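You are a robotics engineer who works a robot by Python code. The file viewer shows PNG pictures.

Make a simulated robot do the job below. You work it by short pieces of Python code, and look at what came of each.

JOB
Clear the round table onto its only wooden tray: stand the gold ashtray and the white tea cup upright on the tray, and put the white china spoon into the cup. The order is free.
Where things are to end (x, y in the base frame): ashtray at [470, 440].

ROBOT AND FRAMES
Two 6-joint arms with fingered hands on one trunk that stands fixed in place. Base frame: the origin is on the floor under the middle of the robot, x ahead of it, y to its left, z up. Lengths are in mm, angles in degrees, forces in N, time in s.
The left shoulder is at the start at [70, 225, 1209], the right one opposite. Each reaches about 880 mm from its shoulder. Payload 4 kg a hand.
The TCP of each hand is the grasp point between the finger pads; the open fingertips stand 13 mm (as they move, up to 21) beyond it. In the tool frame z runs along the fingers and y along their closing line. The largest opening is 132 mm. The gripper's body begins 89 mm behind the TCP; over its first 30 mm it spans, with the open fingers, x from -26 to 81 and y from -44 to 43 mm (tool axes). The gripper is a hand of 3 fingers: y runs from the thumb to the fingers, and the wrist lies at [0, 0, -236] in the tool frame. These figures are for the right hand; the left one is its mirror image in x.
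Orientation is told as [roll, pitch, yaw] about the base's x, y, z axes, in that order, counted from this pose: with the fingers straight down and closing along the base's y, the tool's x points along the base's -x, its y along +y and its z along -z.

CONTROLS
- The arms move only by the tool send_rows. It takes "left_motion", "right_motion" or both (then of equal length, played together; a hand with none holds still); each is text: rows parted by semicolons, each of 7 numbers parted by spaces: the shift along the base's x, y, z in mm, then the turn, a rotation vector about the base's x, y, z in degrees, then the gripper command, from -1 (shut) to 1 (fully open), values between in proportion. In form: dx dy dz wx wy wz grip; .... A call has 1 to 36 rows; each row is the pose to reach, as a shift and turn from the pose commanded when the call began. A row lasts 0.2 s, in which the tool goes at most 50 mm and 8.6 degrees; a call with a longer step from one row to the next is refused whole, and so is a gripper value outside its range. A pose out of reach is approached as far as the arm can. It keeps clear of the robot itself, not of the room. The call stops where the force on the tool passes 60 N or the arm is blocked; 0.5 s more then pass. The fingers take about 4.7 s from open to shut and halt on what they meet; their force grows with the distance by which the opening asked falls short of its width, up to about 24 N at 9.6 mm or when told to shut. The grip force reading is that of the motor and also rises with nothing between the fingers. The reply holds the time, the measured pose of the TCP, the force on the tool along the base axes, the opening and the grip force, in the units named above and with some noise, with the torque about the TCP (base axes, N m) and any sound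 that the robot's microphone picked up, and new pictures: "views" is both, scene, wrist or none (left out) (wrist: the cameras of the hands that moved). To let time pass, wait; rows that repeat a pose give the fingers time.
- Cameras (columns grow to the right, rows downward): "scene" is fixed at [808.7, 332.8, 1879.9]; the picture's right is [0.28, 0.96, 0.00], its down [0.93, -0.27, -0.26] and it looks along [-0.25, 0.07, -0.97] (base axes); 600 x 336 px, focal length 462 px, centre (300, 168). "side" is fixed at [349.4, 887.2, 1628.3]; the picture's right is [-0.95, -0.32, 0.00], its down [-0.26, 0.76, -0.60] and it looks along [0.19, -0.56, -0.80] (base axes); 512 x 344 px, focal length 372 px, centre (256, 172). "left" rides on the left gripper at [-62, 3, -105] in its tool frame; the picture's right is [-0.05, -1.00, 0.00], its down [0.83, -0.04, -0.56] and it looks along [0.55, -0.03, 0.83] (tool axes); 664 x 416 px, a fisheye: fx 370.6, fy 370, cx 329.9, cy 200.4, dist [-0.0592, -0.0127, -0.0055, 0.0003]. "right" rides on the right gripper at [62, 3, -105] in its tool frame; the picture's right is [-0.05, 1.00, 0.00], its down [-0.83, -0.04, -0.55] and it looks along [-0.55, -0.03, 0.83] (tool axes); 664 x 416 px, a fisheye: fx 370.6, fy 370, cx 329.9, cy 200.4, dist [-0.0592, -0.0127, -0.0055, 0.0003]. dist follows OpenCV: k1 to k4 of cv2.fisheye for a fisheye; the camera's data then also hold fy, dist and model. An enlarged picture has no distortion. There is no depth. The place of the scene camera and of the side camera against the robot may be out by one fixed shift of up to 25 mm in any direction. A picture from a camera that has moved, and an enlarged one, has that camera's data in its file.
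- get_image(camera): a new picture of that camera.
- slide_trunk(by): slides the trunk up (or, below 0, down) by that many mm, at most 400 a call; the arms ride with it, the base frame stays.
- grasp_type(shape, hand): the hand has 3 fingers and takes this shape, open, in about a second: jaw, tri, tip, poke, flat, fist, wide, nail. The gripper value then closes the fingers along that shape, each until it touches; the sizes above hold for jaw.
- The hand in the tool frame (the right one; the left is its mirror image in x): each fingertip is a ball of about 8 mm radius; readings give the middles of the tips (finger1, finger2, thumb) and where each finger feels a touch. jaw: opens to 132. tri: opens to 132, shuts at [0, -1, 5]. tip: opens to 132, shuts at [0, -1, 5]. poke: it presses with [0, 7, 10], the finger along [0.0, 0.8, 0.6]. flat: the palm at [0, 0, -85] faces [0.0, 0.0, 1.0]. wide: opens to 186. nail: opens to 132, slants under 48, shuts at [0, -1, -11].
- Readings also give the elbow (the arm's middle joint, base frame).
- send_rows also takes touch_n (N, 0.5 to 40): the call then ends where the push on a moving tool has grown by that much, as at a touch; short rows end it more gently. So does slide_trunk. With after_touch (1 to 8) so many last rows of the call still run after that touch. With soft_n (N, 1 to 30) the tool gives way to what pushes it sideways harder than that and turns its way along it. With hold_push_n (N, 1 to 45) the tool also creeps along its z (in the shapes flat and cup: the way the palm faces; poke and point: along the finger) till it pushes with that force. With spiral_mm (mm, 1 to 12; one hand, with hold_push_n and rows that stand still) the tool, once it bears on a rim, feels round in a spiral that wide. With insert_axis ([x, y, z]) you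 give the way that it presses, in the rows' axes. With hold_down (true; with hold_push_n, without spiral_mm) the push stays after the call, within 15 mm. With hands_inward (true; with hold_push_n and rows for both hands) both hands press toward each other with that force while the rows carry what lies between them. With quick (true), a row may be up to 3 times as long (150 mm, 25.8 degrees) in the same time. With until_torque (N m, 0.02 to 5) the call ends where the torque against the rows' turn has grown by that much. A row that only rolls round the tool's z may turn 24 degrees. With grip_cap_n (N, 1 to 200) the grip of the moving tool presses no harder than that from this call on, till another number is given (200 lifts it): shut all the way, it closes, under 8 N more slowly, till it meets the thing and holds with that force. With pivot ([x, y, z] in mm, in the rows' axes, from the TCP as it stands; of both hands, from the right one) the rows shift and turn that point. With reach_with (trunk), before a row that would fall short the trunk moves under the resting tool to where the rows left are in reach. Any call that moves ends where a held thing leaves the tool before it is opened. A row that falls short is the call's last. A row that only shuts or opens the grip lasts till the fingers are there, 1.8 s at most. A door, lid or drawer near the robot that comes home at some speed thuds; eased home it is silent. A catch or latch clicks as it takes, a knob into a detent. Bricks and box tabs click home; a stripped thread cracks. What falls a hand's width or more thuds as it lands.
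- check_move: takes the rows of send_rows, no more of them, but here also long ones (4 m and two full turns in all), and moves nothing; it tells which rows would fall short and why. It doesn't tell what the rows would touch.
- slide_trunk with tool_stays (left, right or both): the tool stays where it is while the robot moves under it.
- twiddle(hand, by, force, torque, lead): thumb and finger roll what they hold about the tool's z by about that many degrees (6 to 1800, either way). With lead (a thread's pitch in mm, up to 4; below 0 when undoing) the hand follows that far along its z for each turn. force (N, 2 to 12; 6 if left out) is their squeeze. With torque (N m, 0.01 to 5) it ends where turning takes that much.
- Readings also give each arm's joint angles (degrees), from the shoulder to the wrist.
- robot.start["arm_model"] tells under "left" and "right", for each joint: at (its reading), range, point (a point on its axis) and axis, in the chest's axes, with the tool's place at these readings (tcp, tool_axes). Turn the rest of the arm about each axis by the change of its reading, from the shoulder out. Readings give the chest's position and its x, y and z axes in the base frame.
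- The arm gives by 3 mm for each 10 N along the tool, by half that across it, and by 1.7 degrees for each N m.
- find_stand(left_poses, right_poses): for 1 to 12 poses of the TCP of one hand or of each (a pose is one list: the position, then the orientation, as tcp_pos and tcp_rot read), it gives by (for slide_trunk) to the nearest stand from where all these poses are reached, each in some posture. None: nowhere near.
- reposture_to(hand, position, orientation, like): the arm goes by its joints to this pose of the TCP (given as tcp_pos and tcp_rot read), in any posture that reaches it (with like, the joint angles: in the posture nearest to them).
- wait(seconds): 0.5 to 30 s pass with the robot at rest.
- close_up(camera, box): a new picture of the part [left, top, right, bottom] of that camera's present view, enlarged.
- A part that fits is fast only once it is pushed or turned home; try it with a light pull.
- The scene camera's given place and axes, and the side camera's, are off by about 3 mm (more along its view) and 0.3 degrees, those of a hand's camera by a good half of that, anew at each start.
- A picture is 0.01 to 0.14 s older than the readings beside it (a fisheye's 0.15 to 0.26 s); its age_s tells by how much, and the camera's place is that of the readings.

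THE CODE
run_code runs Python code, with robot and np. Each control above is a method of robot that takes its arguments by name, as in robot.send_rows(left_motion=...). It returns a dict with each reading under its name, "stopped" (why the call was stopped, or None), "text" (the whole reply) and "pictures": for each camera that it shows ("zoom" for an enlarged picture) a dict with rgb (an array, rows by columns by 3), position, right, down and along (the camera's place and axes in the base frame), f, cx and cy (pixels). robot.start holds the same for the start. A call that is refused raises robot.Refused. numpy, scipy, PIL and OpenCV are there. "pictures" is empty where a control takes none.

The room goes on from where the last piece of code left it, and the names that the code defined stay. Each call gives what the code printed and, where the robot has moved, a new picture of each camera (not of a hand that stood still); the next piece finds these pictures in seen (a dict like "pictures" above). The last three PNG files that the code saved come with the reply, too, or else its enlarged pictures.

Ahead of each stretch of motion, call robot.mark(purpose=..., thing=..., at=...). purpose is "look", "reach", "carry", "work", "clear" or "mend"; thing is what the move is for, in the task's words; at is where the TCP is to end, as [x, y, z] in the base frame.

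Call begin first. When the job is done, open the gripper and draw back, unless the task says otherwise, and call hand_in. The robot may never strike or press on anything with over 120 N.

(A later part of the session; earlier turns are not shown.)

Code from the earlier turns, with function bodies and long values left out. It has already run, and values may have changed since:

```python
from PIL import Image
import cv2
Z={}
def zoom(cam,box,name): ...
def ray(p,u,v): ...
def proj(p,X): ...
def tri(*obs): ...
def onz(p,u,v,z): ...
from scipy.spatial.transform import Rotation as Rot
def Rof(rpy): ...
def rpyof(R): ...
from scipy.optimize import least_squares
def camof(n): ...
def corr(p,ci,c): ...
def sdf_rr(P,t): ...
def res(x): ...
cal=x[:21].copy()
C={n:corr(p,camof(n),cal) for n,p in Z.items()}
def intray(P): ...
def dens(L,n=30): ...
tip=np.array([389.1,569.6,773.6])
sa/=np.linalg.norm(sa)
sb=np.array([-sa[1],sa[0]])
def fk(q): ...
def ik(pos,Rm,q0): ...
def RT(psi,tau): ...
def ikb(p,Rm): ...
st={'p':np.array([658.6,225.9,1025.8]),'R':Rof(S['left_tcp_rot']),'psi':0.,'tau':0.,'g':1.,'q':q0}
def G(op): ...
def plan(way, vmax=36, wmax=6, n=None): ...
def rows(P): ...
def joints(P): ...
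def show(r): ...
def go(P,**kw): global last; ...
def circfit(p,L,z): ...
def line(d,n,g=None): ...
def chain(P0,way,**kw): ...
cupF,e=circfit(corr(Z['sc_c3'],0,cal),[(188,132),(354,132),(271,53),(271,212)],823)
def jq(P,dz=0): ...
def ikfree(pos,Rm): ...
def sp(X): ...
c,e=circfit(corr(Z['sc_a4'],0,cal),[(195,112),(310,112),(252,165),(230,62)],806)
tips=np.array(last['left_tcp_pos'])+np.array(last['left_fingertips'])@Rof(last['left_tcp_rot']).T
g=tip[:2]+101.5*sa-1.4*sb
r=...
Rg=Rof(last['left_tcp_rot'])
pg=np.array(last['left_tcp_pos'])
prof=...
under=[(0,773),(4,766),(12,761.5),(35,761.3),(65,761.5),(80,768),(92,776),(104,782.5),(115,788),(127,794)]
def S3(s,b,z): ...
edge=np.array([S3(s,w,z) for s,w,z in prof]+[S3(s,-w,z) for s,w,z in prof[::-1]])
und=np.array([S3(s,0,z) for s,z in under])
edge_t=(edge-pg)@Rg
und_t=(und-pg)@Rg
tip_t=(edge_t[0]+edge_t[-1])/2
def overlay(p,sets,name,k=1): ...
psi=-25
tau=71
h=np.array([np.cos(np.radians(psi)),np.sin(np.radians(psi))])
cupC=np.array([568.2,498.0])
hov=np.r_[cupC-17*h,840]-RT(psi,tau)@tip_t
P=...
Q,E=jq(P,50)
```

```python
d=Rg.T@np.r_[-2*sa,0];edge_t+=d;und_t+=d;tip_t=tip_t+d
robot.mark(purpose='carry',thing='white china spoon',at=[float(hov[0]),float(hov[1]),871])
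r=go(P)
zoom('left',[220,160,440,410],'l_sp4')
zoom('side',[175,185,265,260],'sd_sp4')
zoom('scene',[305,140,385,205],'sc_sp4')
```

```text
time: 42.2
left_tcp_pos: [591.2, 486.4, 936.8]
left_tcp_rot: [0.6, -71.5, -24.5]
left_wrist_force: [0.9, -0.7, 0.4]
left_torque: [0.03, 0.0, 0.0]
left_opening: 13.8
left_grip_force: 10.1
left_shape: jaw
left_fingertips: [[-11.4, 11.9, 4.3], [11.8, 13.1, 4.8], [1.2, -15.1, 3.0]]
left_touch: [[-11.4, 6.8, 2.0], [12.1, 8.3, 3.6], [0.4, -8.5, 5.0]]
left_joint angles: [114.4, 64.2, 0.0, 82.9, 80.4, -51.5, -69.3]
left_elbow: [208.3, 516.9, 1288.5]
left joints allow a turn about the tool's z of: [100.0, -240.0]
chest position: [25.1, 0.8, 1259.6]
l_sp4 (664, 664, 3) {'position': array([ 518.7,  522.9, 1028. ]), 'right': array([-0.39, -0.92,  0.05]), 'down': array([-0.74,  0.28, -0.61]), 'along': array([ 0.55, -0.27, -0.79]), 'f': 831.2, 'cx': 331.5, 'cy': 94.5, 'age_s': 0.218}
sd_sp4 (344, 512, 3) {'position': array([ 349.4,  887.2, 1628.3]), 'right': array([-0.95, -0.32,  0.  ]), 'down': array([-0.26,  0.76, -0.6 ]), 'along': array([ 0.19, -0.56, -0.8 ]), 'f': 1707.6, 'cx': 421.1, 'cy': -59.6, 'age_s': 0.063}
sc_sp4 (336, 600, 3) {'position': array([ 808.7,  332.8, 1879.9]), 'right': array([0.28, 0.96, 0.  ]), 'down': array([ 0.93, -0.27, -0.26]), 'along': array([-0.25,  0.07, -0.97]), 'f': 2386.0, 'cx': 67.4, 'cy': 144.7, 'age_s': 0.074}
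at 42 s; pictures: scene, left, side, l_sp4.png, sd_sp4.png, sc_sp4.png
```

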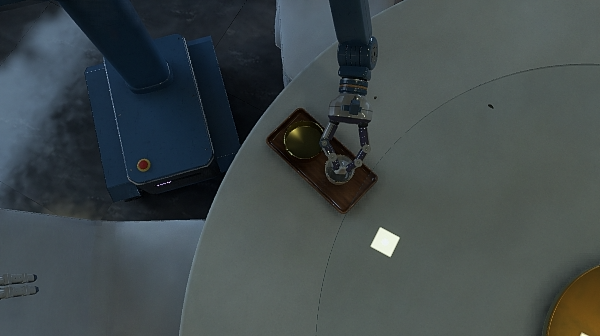

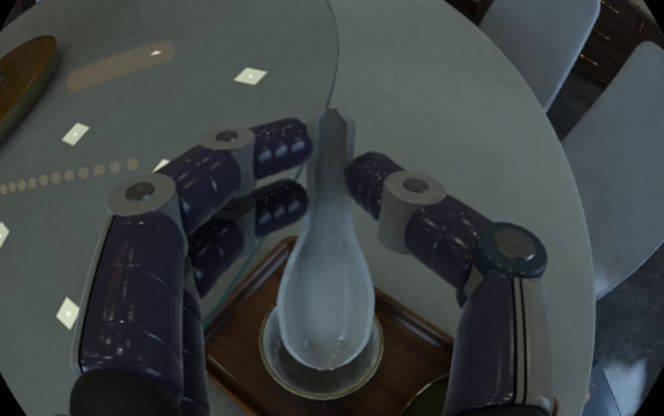

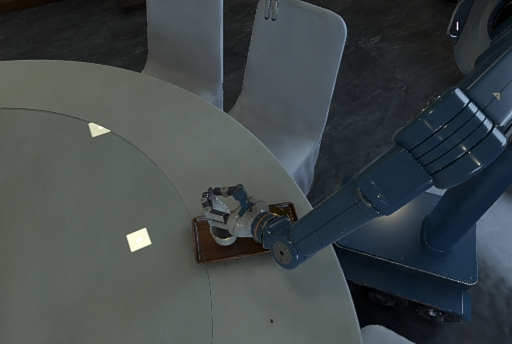

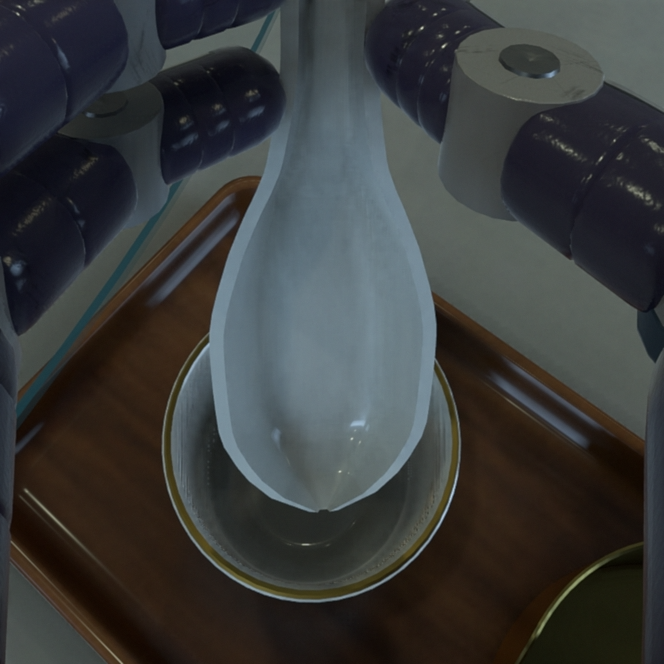

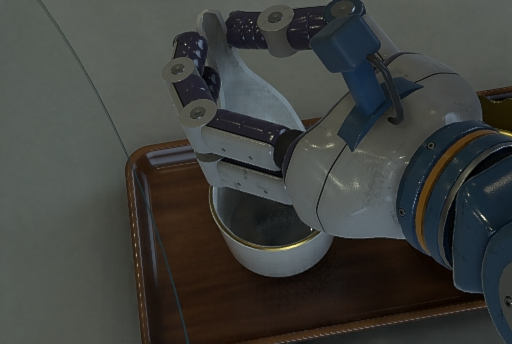

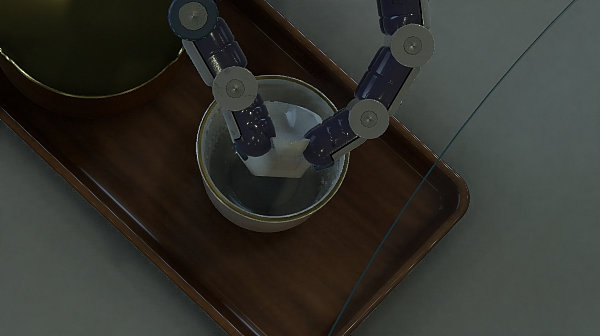

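```python
Rn=Rof(last['left_tcp_rot']);pn=np.array(last['left_tcp_pos']);hb=np.array([-h[1],h[0]])
for z in [821,823,825]: print(z,circfit(Z['l_sp4'],[(162,452),(462,445),(310,603),(207,335)],z))
cH=circfit(Z['l_sp4'],[(162,452),(462,445),(310,603),(207,335)],823)[0][:2]
def inc(X,c=cH): X=np.array(X);return np.stack([(X[...,:2]-c)@h,(X[...,:2]-c)@hb,X[...,2]],-1)
def mod(X,a): return (X-[0,0,4])@Rot.from_rotvec(np.radians([0,a[0],a[1]])).as_matrix().T+[0,0,4]
s=least_squares(lambda a:proj(Z['l_sp4'],pn+Rn@mod(tip_t,a))-[324,512],[0,0]);print(s.x)
edge2=mod(edge_t,s.x);und2=mod(und_t,s.x);tip2=mod(tip_t,s.x)
print(inc(pn+Rn@tip2));print(inc(pn+und2@Rn.T))
sc=corr(Z['sc_sp4'],0,cal);sd=corr(Z['sd_sp4'],1,cal)
print('floor circle',[ (z,inc(onz(Z['l_sp4'],310,546,z)).round(1),inc(onz(corr(Z['sc_c3'],0,cal),268,126,z),cupF[:2]).round(1)) for z in [769,772,775,778]])
overlay(sc,[(pn+edge2@Rn.T,(255,0,0))],'ov1.png',2);overlay(sd,[(pn+edge2@Rn.T,(255,0,0))],'ov2.png',2);overlay(Z['l_sp4'],[(pn+edge2@Rn.T,(255,0,0))],'ov3.png')
```

```text
821 (array([570.62, 495.38,  35.79]), np.float64(0.02607436001190422))
823 (array([570.12, 495.65,  35.44]), np.float64(0.025822433814944645))
825 (array([569.61, 495.92,  35.1 ]), np.float64(0.025570507604527393))
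[ 0.77 -1.28]
[-21.3   -2.77 840.93]
[[-19.68  -2.77 839.76]
 [-11.66  -2.66 838.95]
 [ -3.35  -2.42 842.84]
 [ 10.18  -1.71 861.42]
 [ 27.46  -0.79 885.94]
 [ 30.88  -0.32 901.91]
 [ 31.35   0.05 916.32]
 [ 33.03   0.43 929.86]
 [ 34.95   0.77 942.  ]
 [ 37.05   1.15 955.25]]
floor circle [(769, array([-15.9,  -1.5, 769. ]), array([-17.7,   1. , 769. ])), (772, array([-16.4,  -1.4, 772. ]), array([-16.8,   0.9, 772. ])), (775, array([-16.9,  -1.4, 775. ]), array([-16. ,   0.7, 775. ])), (778, array([-17.3,  -1.3, 778. ]), array([-15.1,   0.6, 778. ]))]
at 42 s; pictures: ov1.png, ov2.png, ov3.png
```

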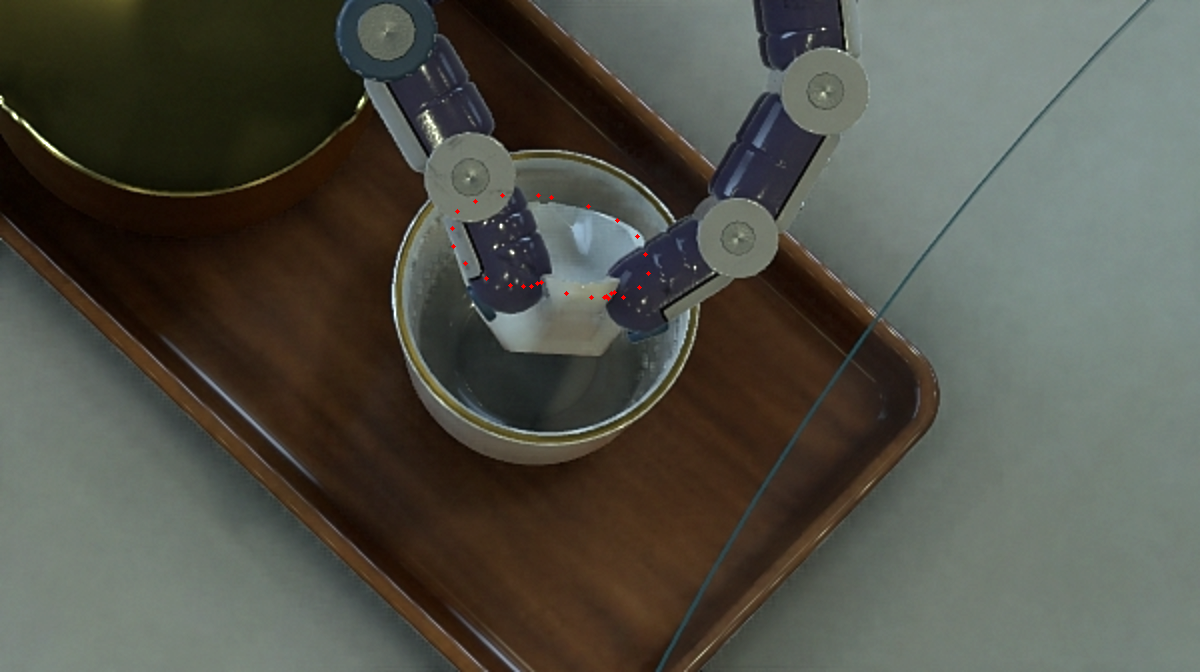

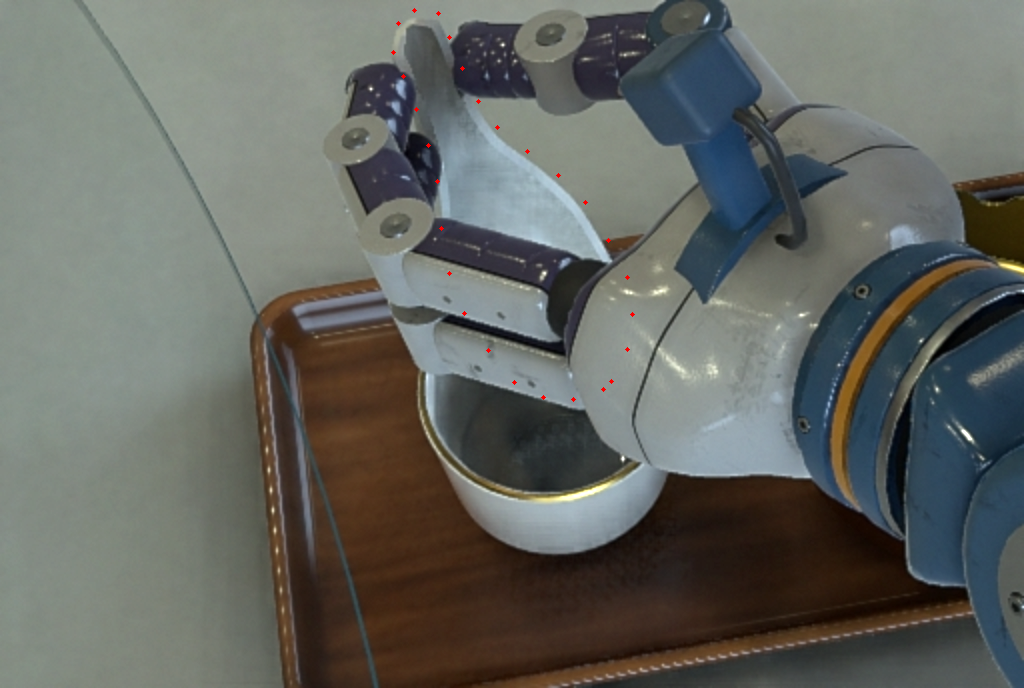

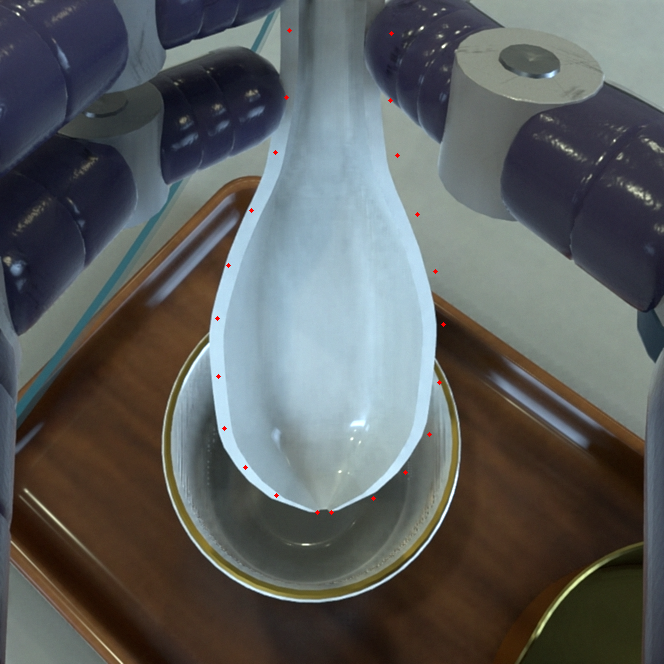

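```python
cS=circfit(sc,[(195.5,148),(350,148),(272,74.5),(272,222)],823);print(cS);cS=cS[0][:2]
print('tip',inc(onz(sc,275,102,839),cS),'heel',inc(onz(sc,254,175.5,884),cS),inc(onz(sc,300,177.5,884),cS))
print('tip tri',tri((sc,274,102),(Z['l_sp4'],324,511)))
print('heel s from old pics',sp(onz(Z['l_sp2'],332,444,764.5)),sp(onz(C['sc_spoon'],262,240,761.5)),sp(onz(Z['l_sp1'],345,330,764.5)))
```

```text
(array([567.82, 498.18,  35.23]), np.float64(0.1915821313872783))
tip [-16.94  -2.53 839.  ] heel [ 30.74  -9.39 884.  ] [ 28.63  10.31 884.  ]
tip tri (array([550.7, 502.3, 838. ]), [0.6, 0.6])
heel s from old pics [ 65.1   -2.44 764.5 ] [ 62.34 -12.78 761.5 ] [ 62.87   1.21 764.5 ]
at 42 s; pictures: none, as the robot has not moved
```

```python
sh=-3*h+1.0*hb
ds=[8,20,32,44,52,56,59,61,62.5,64,65.5]
P=np.array([np.r_[st['p']+np.r_[sh*min(1,d/30),-d],st['psi'],st['tau'],-1] for d in ds])
r=go(P,touch_n=1.5)
zoom('left',[210,160,450,410],'l_sp5')
zoom('side',[175,185,265,260],'sd_sp5')
zoom('scene',[305,140,385,205],'sc_sp5')
```

```text
time: 46.4
left_tcp_pos: [588.3, 489.0, 870.7]
left_tcp_rot: [1.6, -71.5, -25.6]
left_wrist_force: [0.3, -1.1, 0.9]
left_torque: [0.0, -0.03, 0.03]
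left_opening: 12.6
left_grip_force: 10.1
left_shape: jaw
left_fingertips: [[-12.3, 11.9, 4.3], [11.8, 13.1, 4.8], [1.2, -15.1, 3.0]]
left_touch: [[-11.0, 6.8, 2.4], [11.6, 6.7, 6.0], [-0.1, -8.0, 5.2]]
left_joint angles: [93.2, 51.9, 0.0, 71.8, 96.7, -66.3, -70.3]
left_elbow: [271.9, 481.3, 1240.6]
left joints allow a turn about the tool's z of: [100.0, -240.0]
chest position: [25.0, 0.7, 1259.6]
stopped in row 11 (left hand): the force on the tool changed by as much as was asked; the commanded pose now lies on the row's line, as far along as the tool got
l_sp5 (664, 664, 3) {'position': array([515.9, 524.2, 961.5]), 'right': array([-0.39, -0.92,  0.04]), 'down': array([-0.74,  0.29, -0.61]), 'along': array([ 0.55, -0.27, -0.79]), 'f': 823.8, 'cx': 331.6, 'cy': 94.1, 'age_s': 0.208}
sd_sp5 (344, 512, 3) {'position': array([ 349.4,  887.2, 1628.3]), 'right': array([-0.95, -0.32,  0.  ]), 'down': array([-0.26,  0.76, -0.6 ]), 'along': array([ 0.19, -0.56, -0.8 ]), 'f': 1707.6, 'cx': 421.1, 'cy': -59.6, 'age_s': 0.12}
sc_sp5 (336, 600, 3) {'position': array([ 808.7,  332.8, 1879.9]), 'right': array([0.28, 0.96, 0.  ]), 'down': array([ 0.93, -0.27, -0.26]), 'along': array([-0.25,  0.07, -0.97]), 'f': 2386.0, 'cx': 67.4, 'cy': 144.7, 'age_s': 0.064}
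at 46 s; pictures: scene, left, side, l_sp5.png, sd_sp5.png, sc_sp5.png
```

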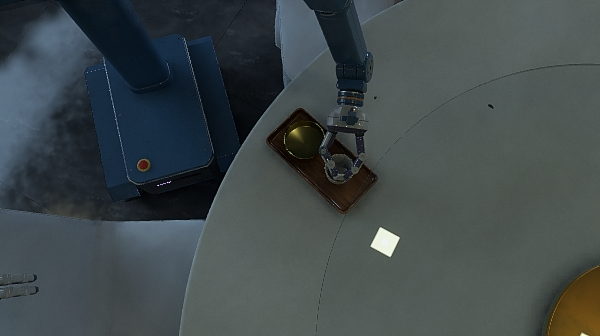

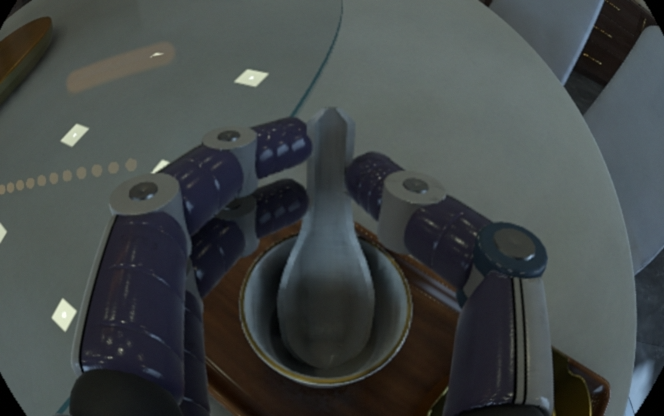

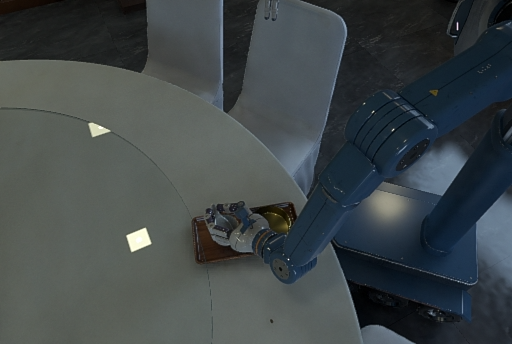

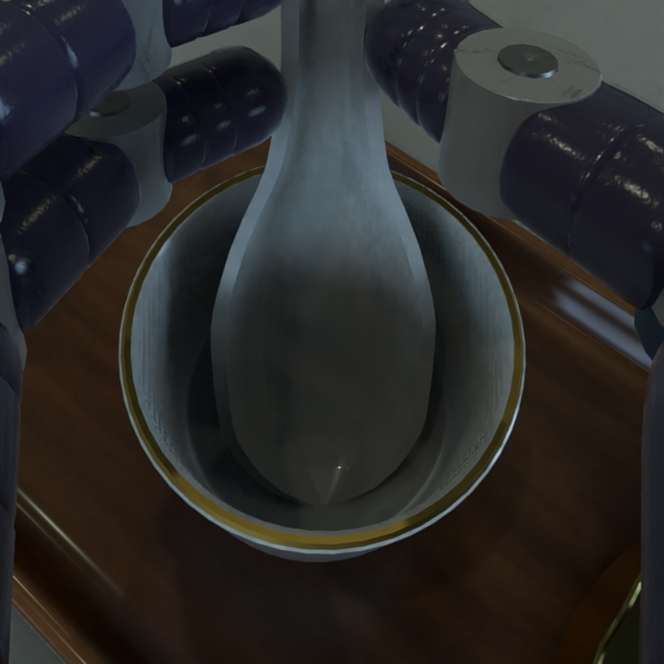

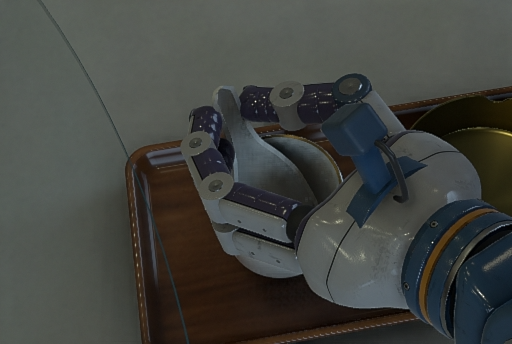

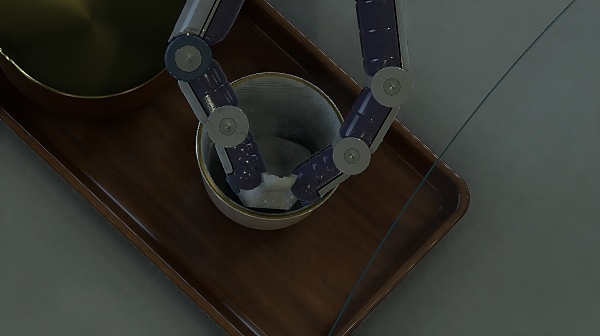

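```python
endp=st['p']+np.r_[-20*h+[0,-15],110]
robot.mark(purpose='clear',thing='white china spoon',at=[float(v) for v in endp])
r=robot.send_rows(left_motion='; '.join(['0 0 0 0 0 0 %.3f'%G(42)]*3));show(r);last=r;st['g']=G(42)
if r['left_opening']>34:
    P=plan([[*(st['p']+np.r_[-20*h,35]),-24.5,71,1],[*endp,-24,68,1]],vmax=18)
    Q,E=jq(P,50);print(Q[-1],E.max())
    ck=robot.check_move(left_motion=rows(P))['text'];print(ck)
    if ck.startswith('every') and Q[:,1].max()<85: r=go(P)
zoom('left',[210,200,450,416],'l_end')
zoom('side',[175,175,315,275],'sd_end')
zoom('scene',[258,100,385,220],'sc_end')
```

```text
time: 48.0
left_tcp_pos: [588.2, 489.1, 870.8]
left_tcp_rot: [1.4, -71.5, -25.4]
left_wrist_force: [-1.1, 0.3, 0.7]
left_mean force: [0.22, -0.05, 0.0]
left_torque: [-0.03, 0.01, 0.02]
left_opening: 41.9
left_grip_force: 0.1
left_shape: jaw
left_fingertips: [[-11.9, 28.3, 6.7], [12.1, 28.5, 4.5], [0.1, -29.5, 4.4]]
left_joint angles: [93.2, 51.9, 0.0, 71.8, 96.7, -66.3, -70.3]
left_elbow: [271.9, 481.3, 1240.6]
left joints allow a turn about the tool's z of: [100.0, -240.0]
chest position: [25.0, 0.8, 1259.6]
[146.51  90.     0.    89.8   24.   -26.4  -35.58] 11.566864845608261
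every row is in reach
left fingertips at the last pose, as now bent (base frame): [[592.0, 505.0, 990.0], [583.0, 509.0, 968.0], [562.0, 454.0, 979.0]]
l_end (664, 664, 3) {'position': array([515.8, 524.3, 961.6]), 'right': array([-0.39, -0.92,  0.04]), 'down': array([-0.74,  0.29, -0.61]), 'along': array([ 0.55, -0.27, -0.79]), 'f': 831.2, 'cx': 331.5, 'cy': 33.7, 'age_s': 0.237}
sd_end (344, 512, 3) {'position': array([ 349.4,  887.2, 1628.3]), 'right': array([-0.95, -0.32,  0.  ]), 'down': array([-0.26,  0.76, -0.6 ]), 'along': array([ 0.19, -0.56, -0.8 ]), 'f': 1280.7, 'cx': 293.8, 'cy': -10.3, 'age_s': 0.116}
sc_end (336, 600, 3) {'position': array([ 808.7,  332.8, 1879.9]), 'right': array([0.28, 0.96, 0.  ]), 'down': array([ 0.93, -0.27, -0.26]), 'along': array([-0.25,  0.07, -0.97]), 'f': 1292.4, 'cx': 239.8, 'cy': 190.4, 'age_s': 0.127}
at 48 s; pictures: scene, left, side, l_end.png, sd_end.png, sc_end.png
```

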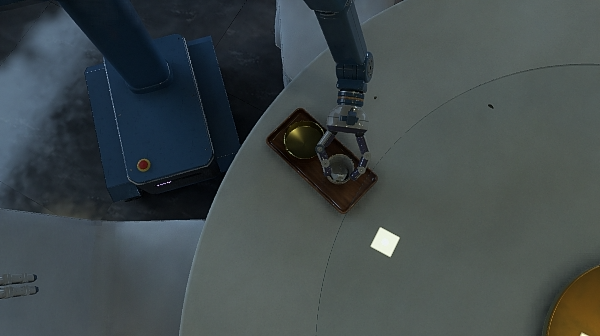

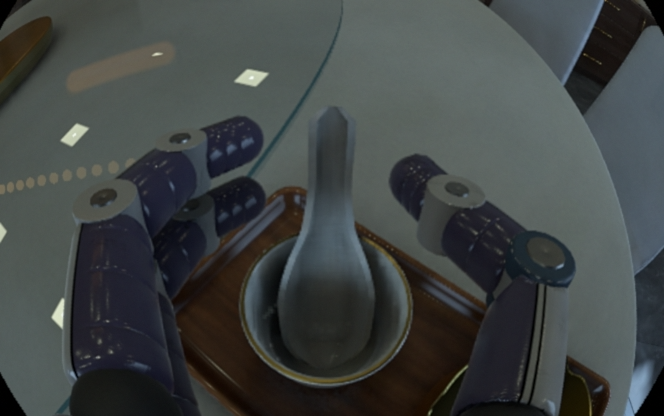

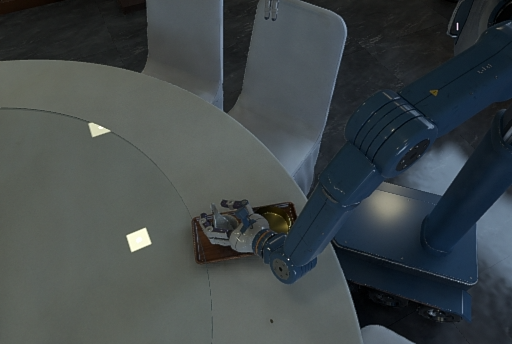

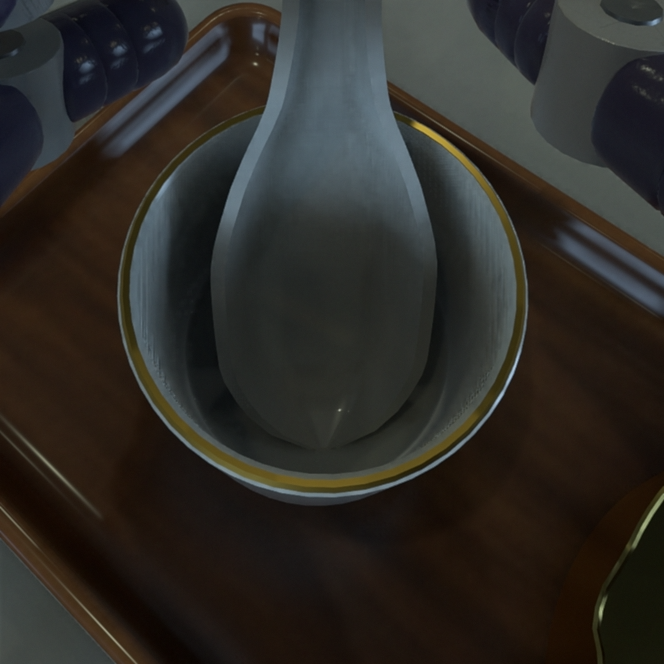

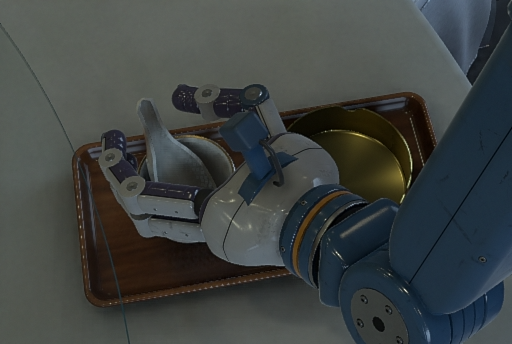

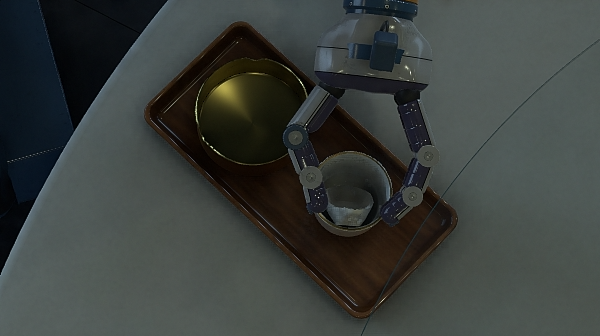

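```python
endp=[600,370,1020]
P=plan([[*(st['p']+[-2,0,110]),-24.5,71,1],[*endp,-24,68,1]],vmax=20)
Q,E=jq(P,50)
for w,q,e in zip(P,Q,E): print(w[:5].round(),q.round(),round(e,1))
ck=robot.check_move(left_motion=rows(P))['text'];print(ck)
```

```text
[588. 489. 875. -26.  71.] [ 94.  52.   0.  71.  94. -67. -68.] 0.0
[588. 488. 885. -25.  71.] [ 97.  54.   0.  73.  92. -65. -69.] 0.0
[588. 486. 901. -25.  71.] [102.  57.   0.  77.  88. -61. -69.] 0.0
[588. 482. 919. -25.  71.] [109.  61.   0.  81.  84. -56. -69.] 0.0
[589. 476. 936. -25.  71.] [115.  64.   0.  85.  79. -50. -70.] 0.0
[589. 467. 952. -25.  71.] [122.  68.   0.  88.  75. -44. -69.] 0.0
[591. 456. 966. -25.  70.] [129.  73.   0.  92.  70. -36. -68.] 0.0
[592. 444. 979. -24.  70.] [136.  77.   0.  96.  64. -29. -67.] 0.0
[593. 430. 991. -24.  70.] [143.  82.   0. 100.  58. -21. -64.] 0.0
[ 595.  415. 1000.  -24.   69.] [149.  87.   0. 103.  46. -14. -56.] 0.0
[ 597.  399. 1009.  -24.   69.] [152.  88.   0. 106.  46.  -9. -55.] 0.0
[ 598.  384. 1015.  -24.   68.] [149.  83.   0. 109.  74. -11. -80.] 0.0
[ 600.  374. 1019.  -24.   68.] [148.  80.   0. 110.  87. -12. -91.] 0.0
[ 600.  370. 1020.  -24.   68.] [147.  79.   0. 111.  91. -13. -94.] 0.0
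every row is in reach
left fingertips at the last pose, as now bent (base frame): [[622.0, 393.0, 1029.0], [613.0, 397.0, 1007.0], [592.0, 341.0, 1019.0]]
at 48 s; pictures: scene, side
```

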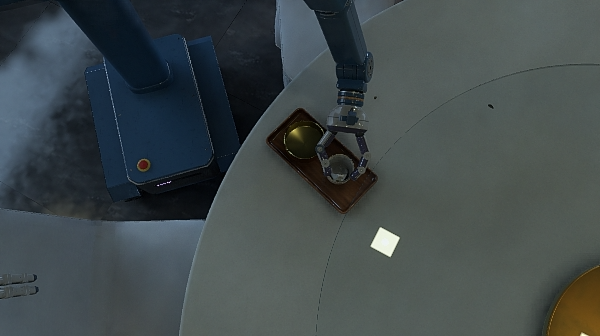

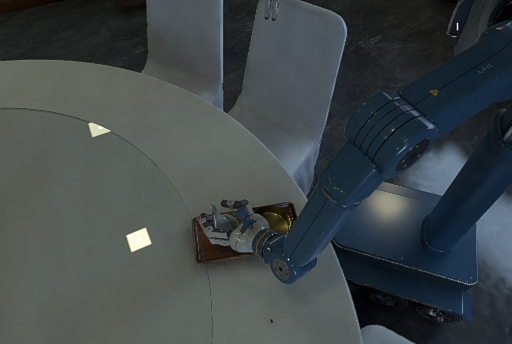

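```python
endp=[640,410,1020]
P=plan([[*(st['p']+[-2,0,100]),-24.5,71,1],[*endp,-26,69,1]],vmax=16)
Q,E=jq(P,50);print(Q[:,1].max(),np.abs(Q[:,5]).min(),E.max())
ck=robot.check_move(left_motion=rows(P))['text'];print(ck)
if ck.startswith('every') and Q[:,1].max()<83:
    robot.mark(purpose='clear',thing='white china spoon',at=endp)
    r=go(P)
    zoom('side',[175,175,315,275],'sd_end')
    zoom('scene',[258,100,385,220],'sc_end')
    zoom('left',[120,290,330,416],'l_end')
```

```text
67.90528274482018 31.977547271008504 5.423689095339072e-13
every row is in reach
left fingertips at the last pose, as now bent (base frame): [[663.0, 432.0, 1029.0], [654.0, 436.0, 1007.0], [631.0, 382.0, 1019.0]]
time: 52.2
left_tcp_pos: [641.6, 410.2, 1019.9]
left_tcp_rot: [-0.6, -69.3, -25.5]
left_wrist_force: [0.3, -0.1, 0.0]
left_torque: [-0.01, 0.02, -0.03]
left_opening: 132.0
left_grip_force: 0.1
left_shape: jaw
left_fingertips: [[-12.1, 74.7, 6.2], [12.3, 73.5, 4.5], [-0.1, -74.9, 4.4]]
left_joint angles: [133.8, 61.7, 0.0, 95.7, 79.3, -32.5, -67.6]
left_elbow: [201.7, 508.1, 1340.6]
left joints allow a turn about the tool's z of: [100.0, -230.0]
chest position: [25.0, 0.8, 1259.6]
sd_end (344, 512, 3) {'position': array([ 349.4,  887.2, 1628.3]), 'right': array([-0.95, -0.32,  0.  ]), 'down': array([-0.26,  0.76, -0.6 ]), 'along': array([ 0.19, -0.56, -0.8 ]), 'f': 1280.7, 'cx': 293.8, 'cy': -10.3, 'age_s': 0.123}
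sc_end (336, 600, 3) {'position': array([ 808.7,  332.8, 1879.9]), 'right': array([0.28, 0.96, 0.  ]), 'down': array([ 0.93, -0.27, -0.26]), 'along': array([-0.25,  0.07, -0.97]), 'f': 1292.4, 'cx': 239.8, 'cy': 190.4, 'age_s': 0.067}
l_end (664, 664, 3) {'position': array([ 572.8,  448. , 1114.5]), 'right': array([-0.42, -0.91,  0.05]), 'down': array([-0.75,  0.32, -0.58]), 'along': array([ 0.51, -0.28, -0.81]), 'f': 823.8, 'cx': 663.5, 'cy': -111.7, 'age_s': 0.211}
at 52 s; pictures: scene, left, side, sd_end.png, sc_end.png, l_end.png
```

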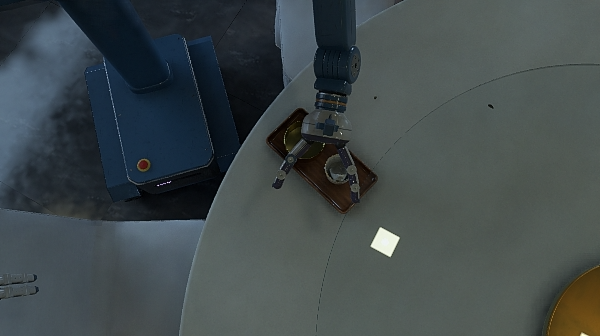

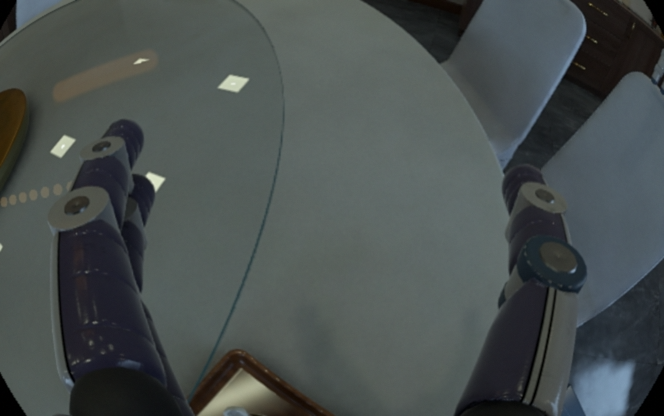

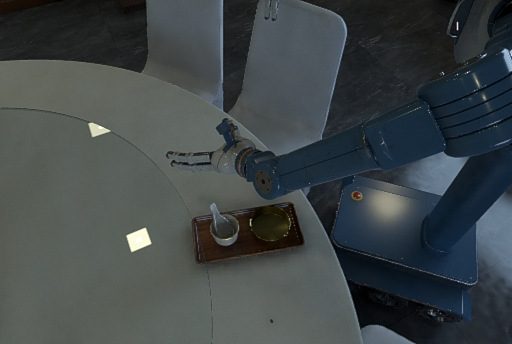

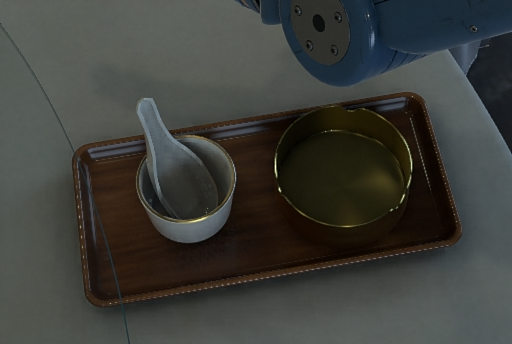

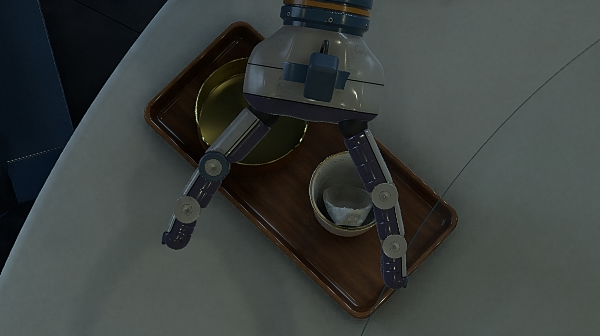

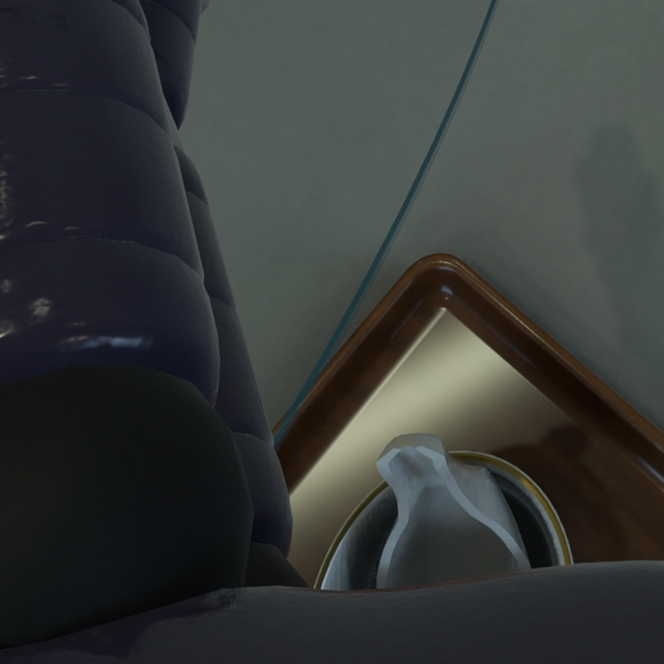

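```python
sd=corr(Z['sd_end'],1,cal)
print('ashtray',circfit(sd,[(274,167),(413,168),(345,227),(335,106)],806))
print('cup',circfit(sd,[(136,181),(237,179),(190,134),(186,223)],823))
print('tray edge',[intray(onz(sd,u,v,777)) for u,v in [(260,116),(280,277),(77,230),(444,168)]])
```

```text
ashtray (array([467.67, 442.4 ,  50.04]), np.float64(0.39418413429304877))
cup (array([567.23, 496.79,  35.43]), np.float64(0.20902331341840608))
tray edge [array([ -8.8, -65.6]), array([ 0.4, 67.4]), array([138.5,   3.6]), array([-136.4,    5.1])]
at 52 s; pictures: none, as the robot has not moved
```

Request:
hand_in()

```text
Handed in.
```

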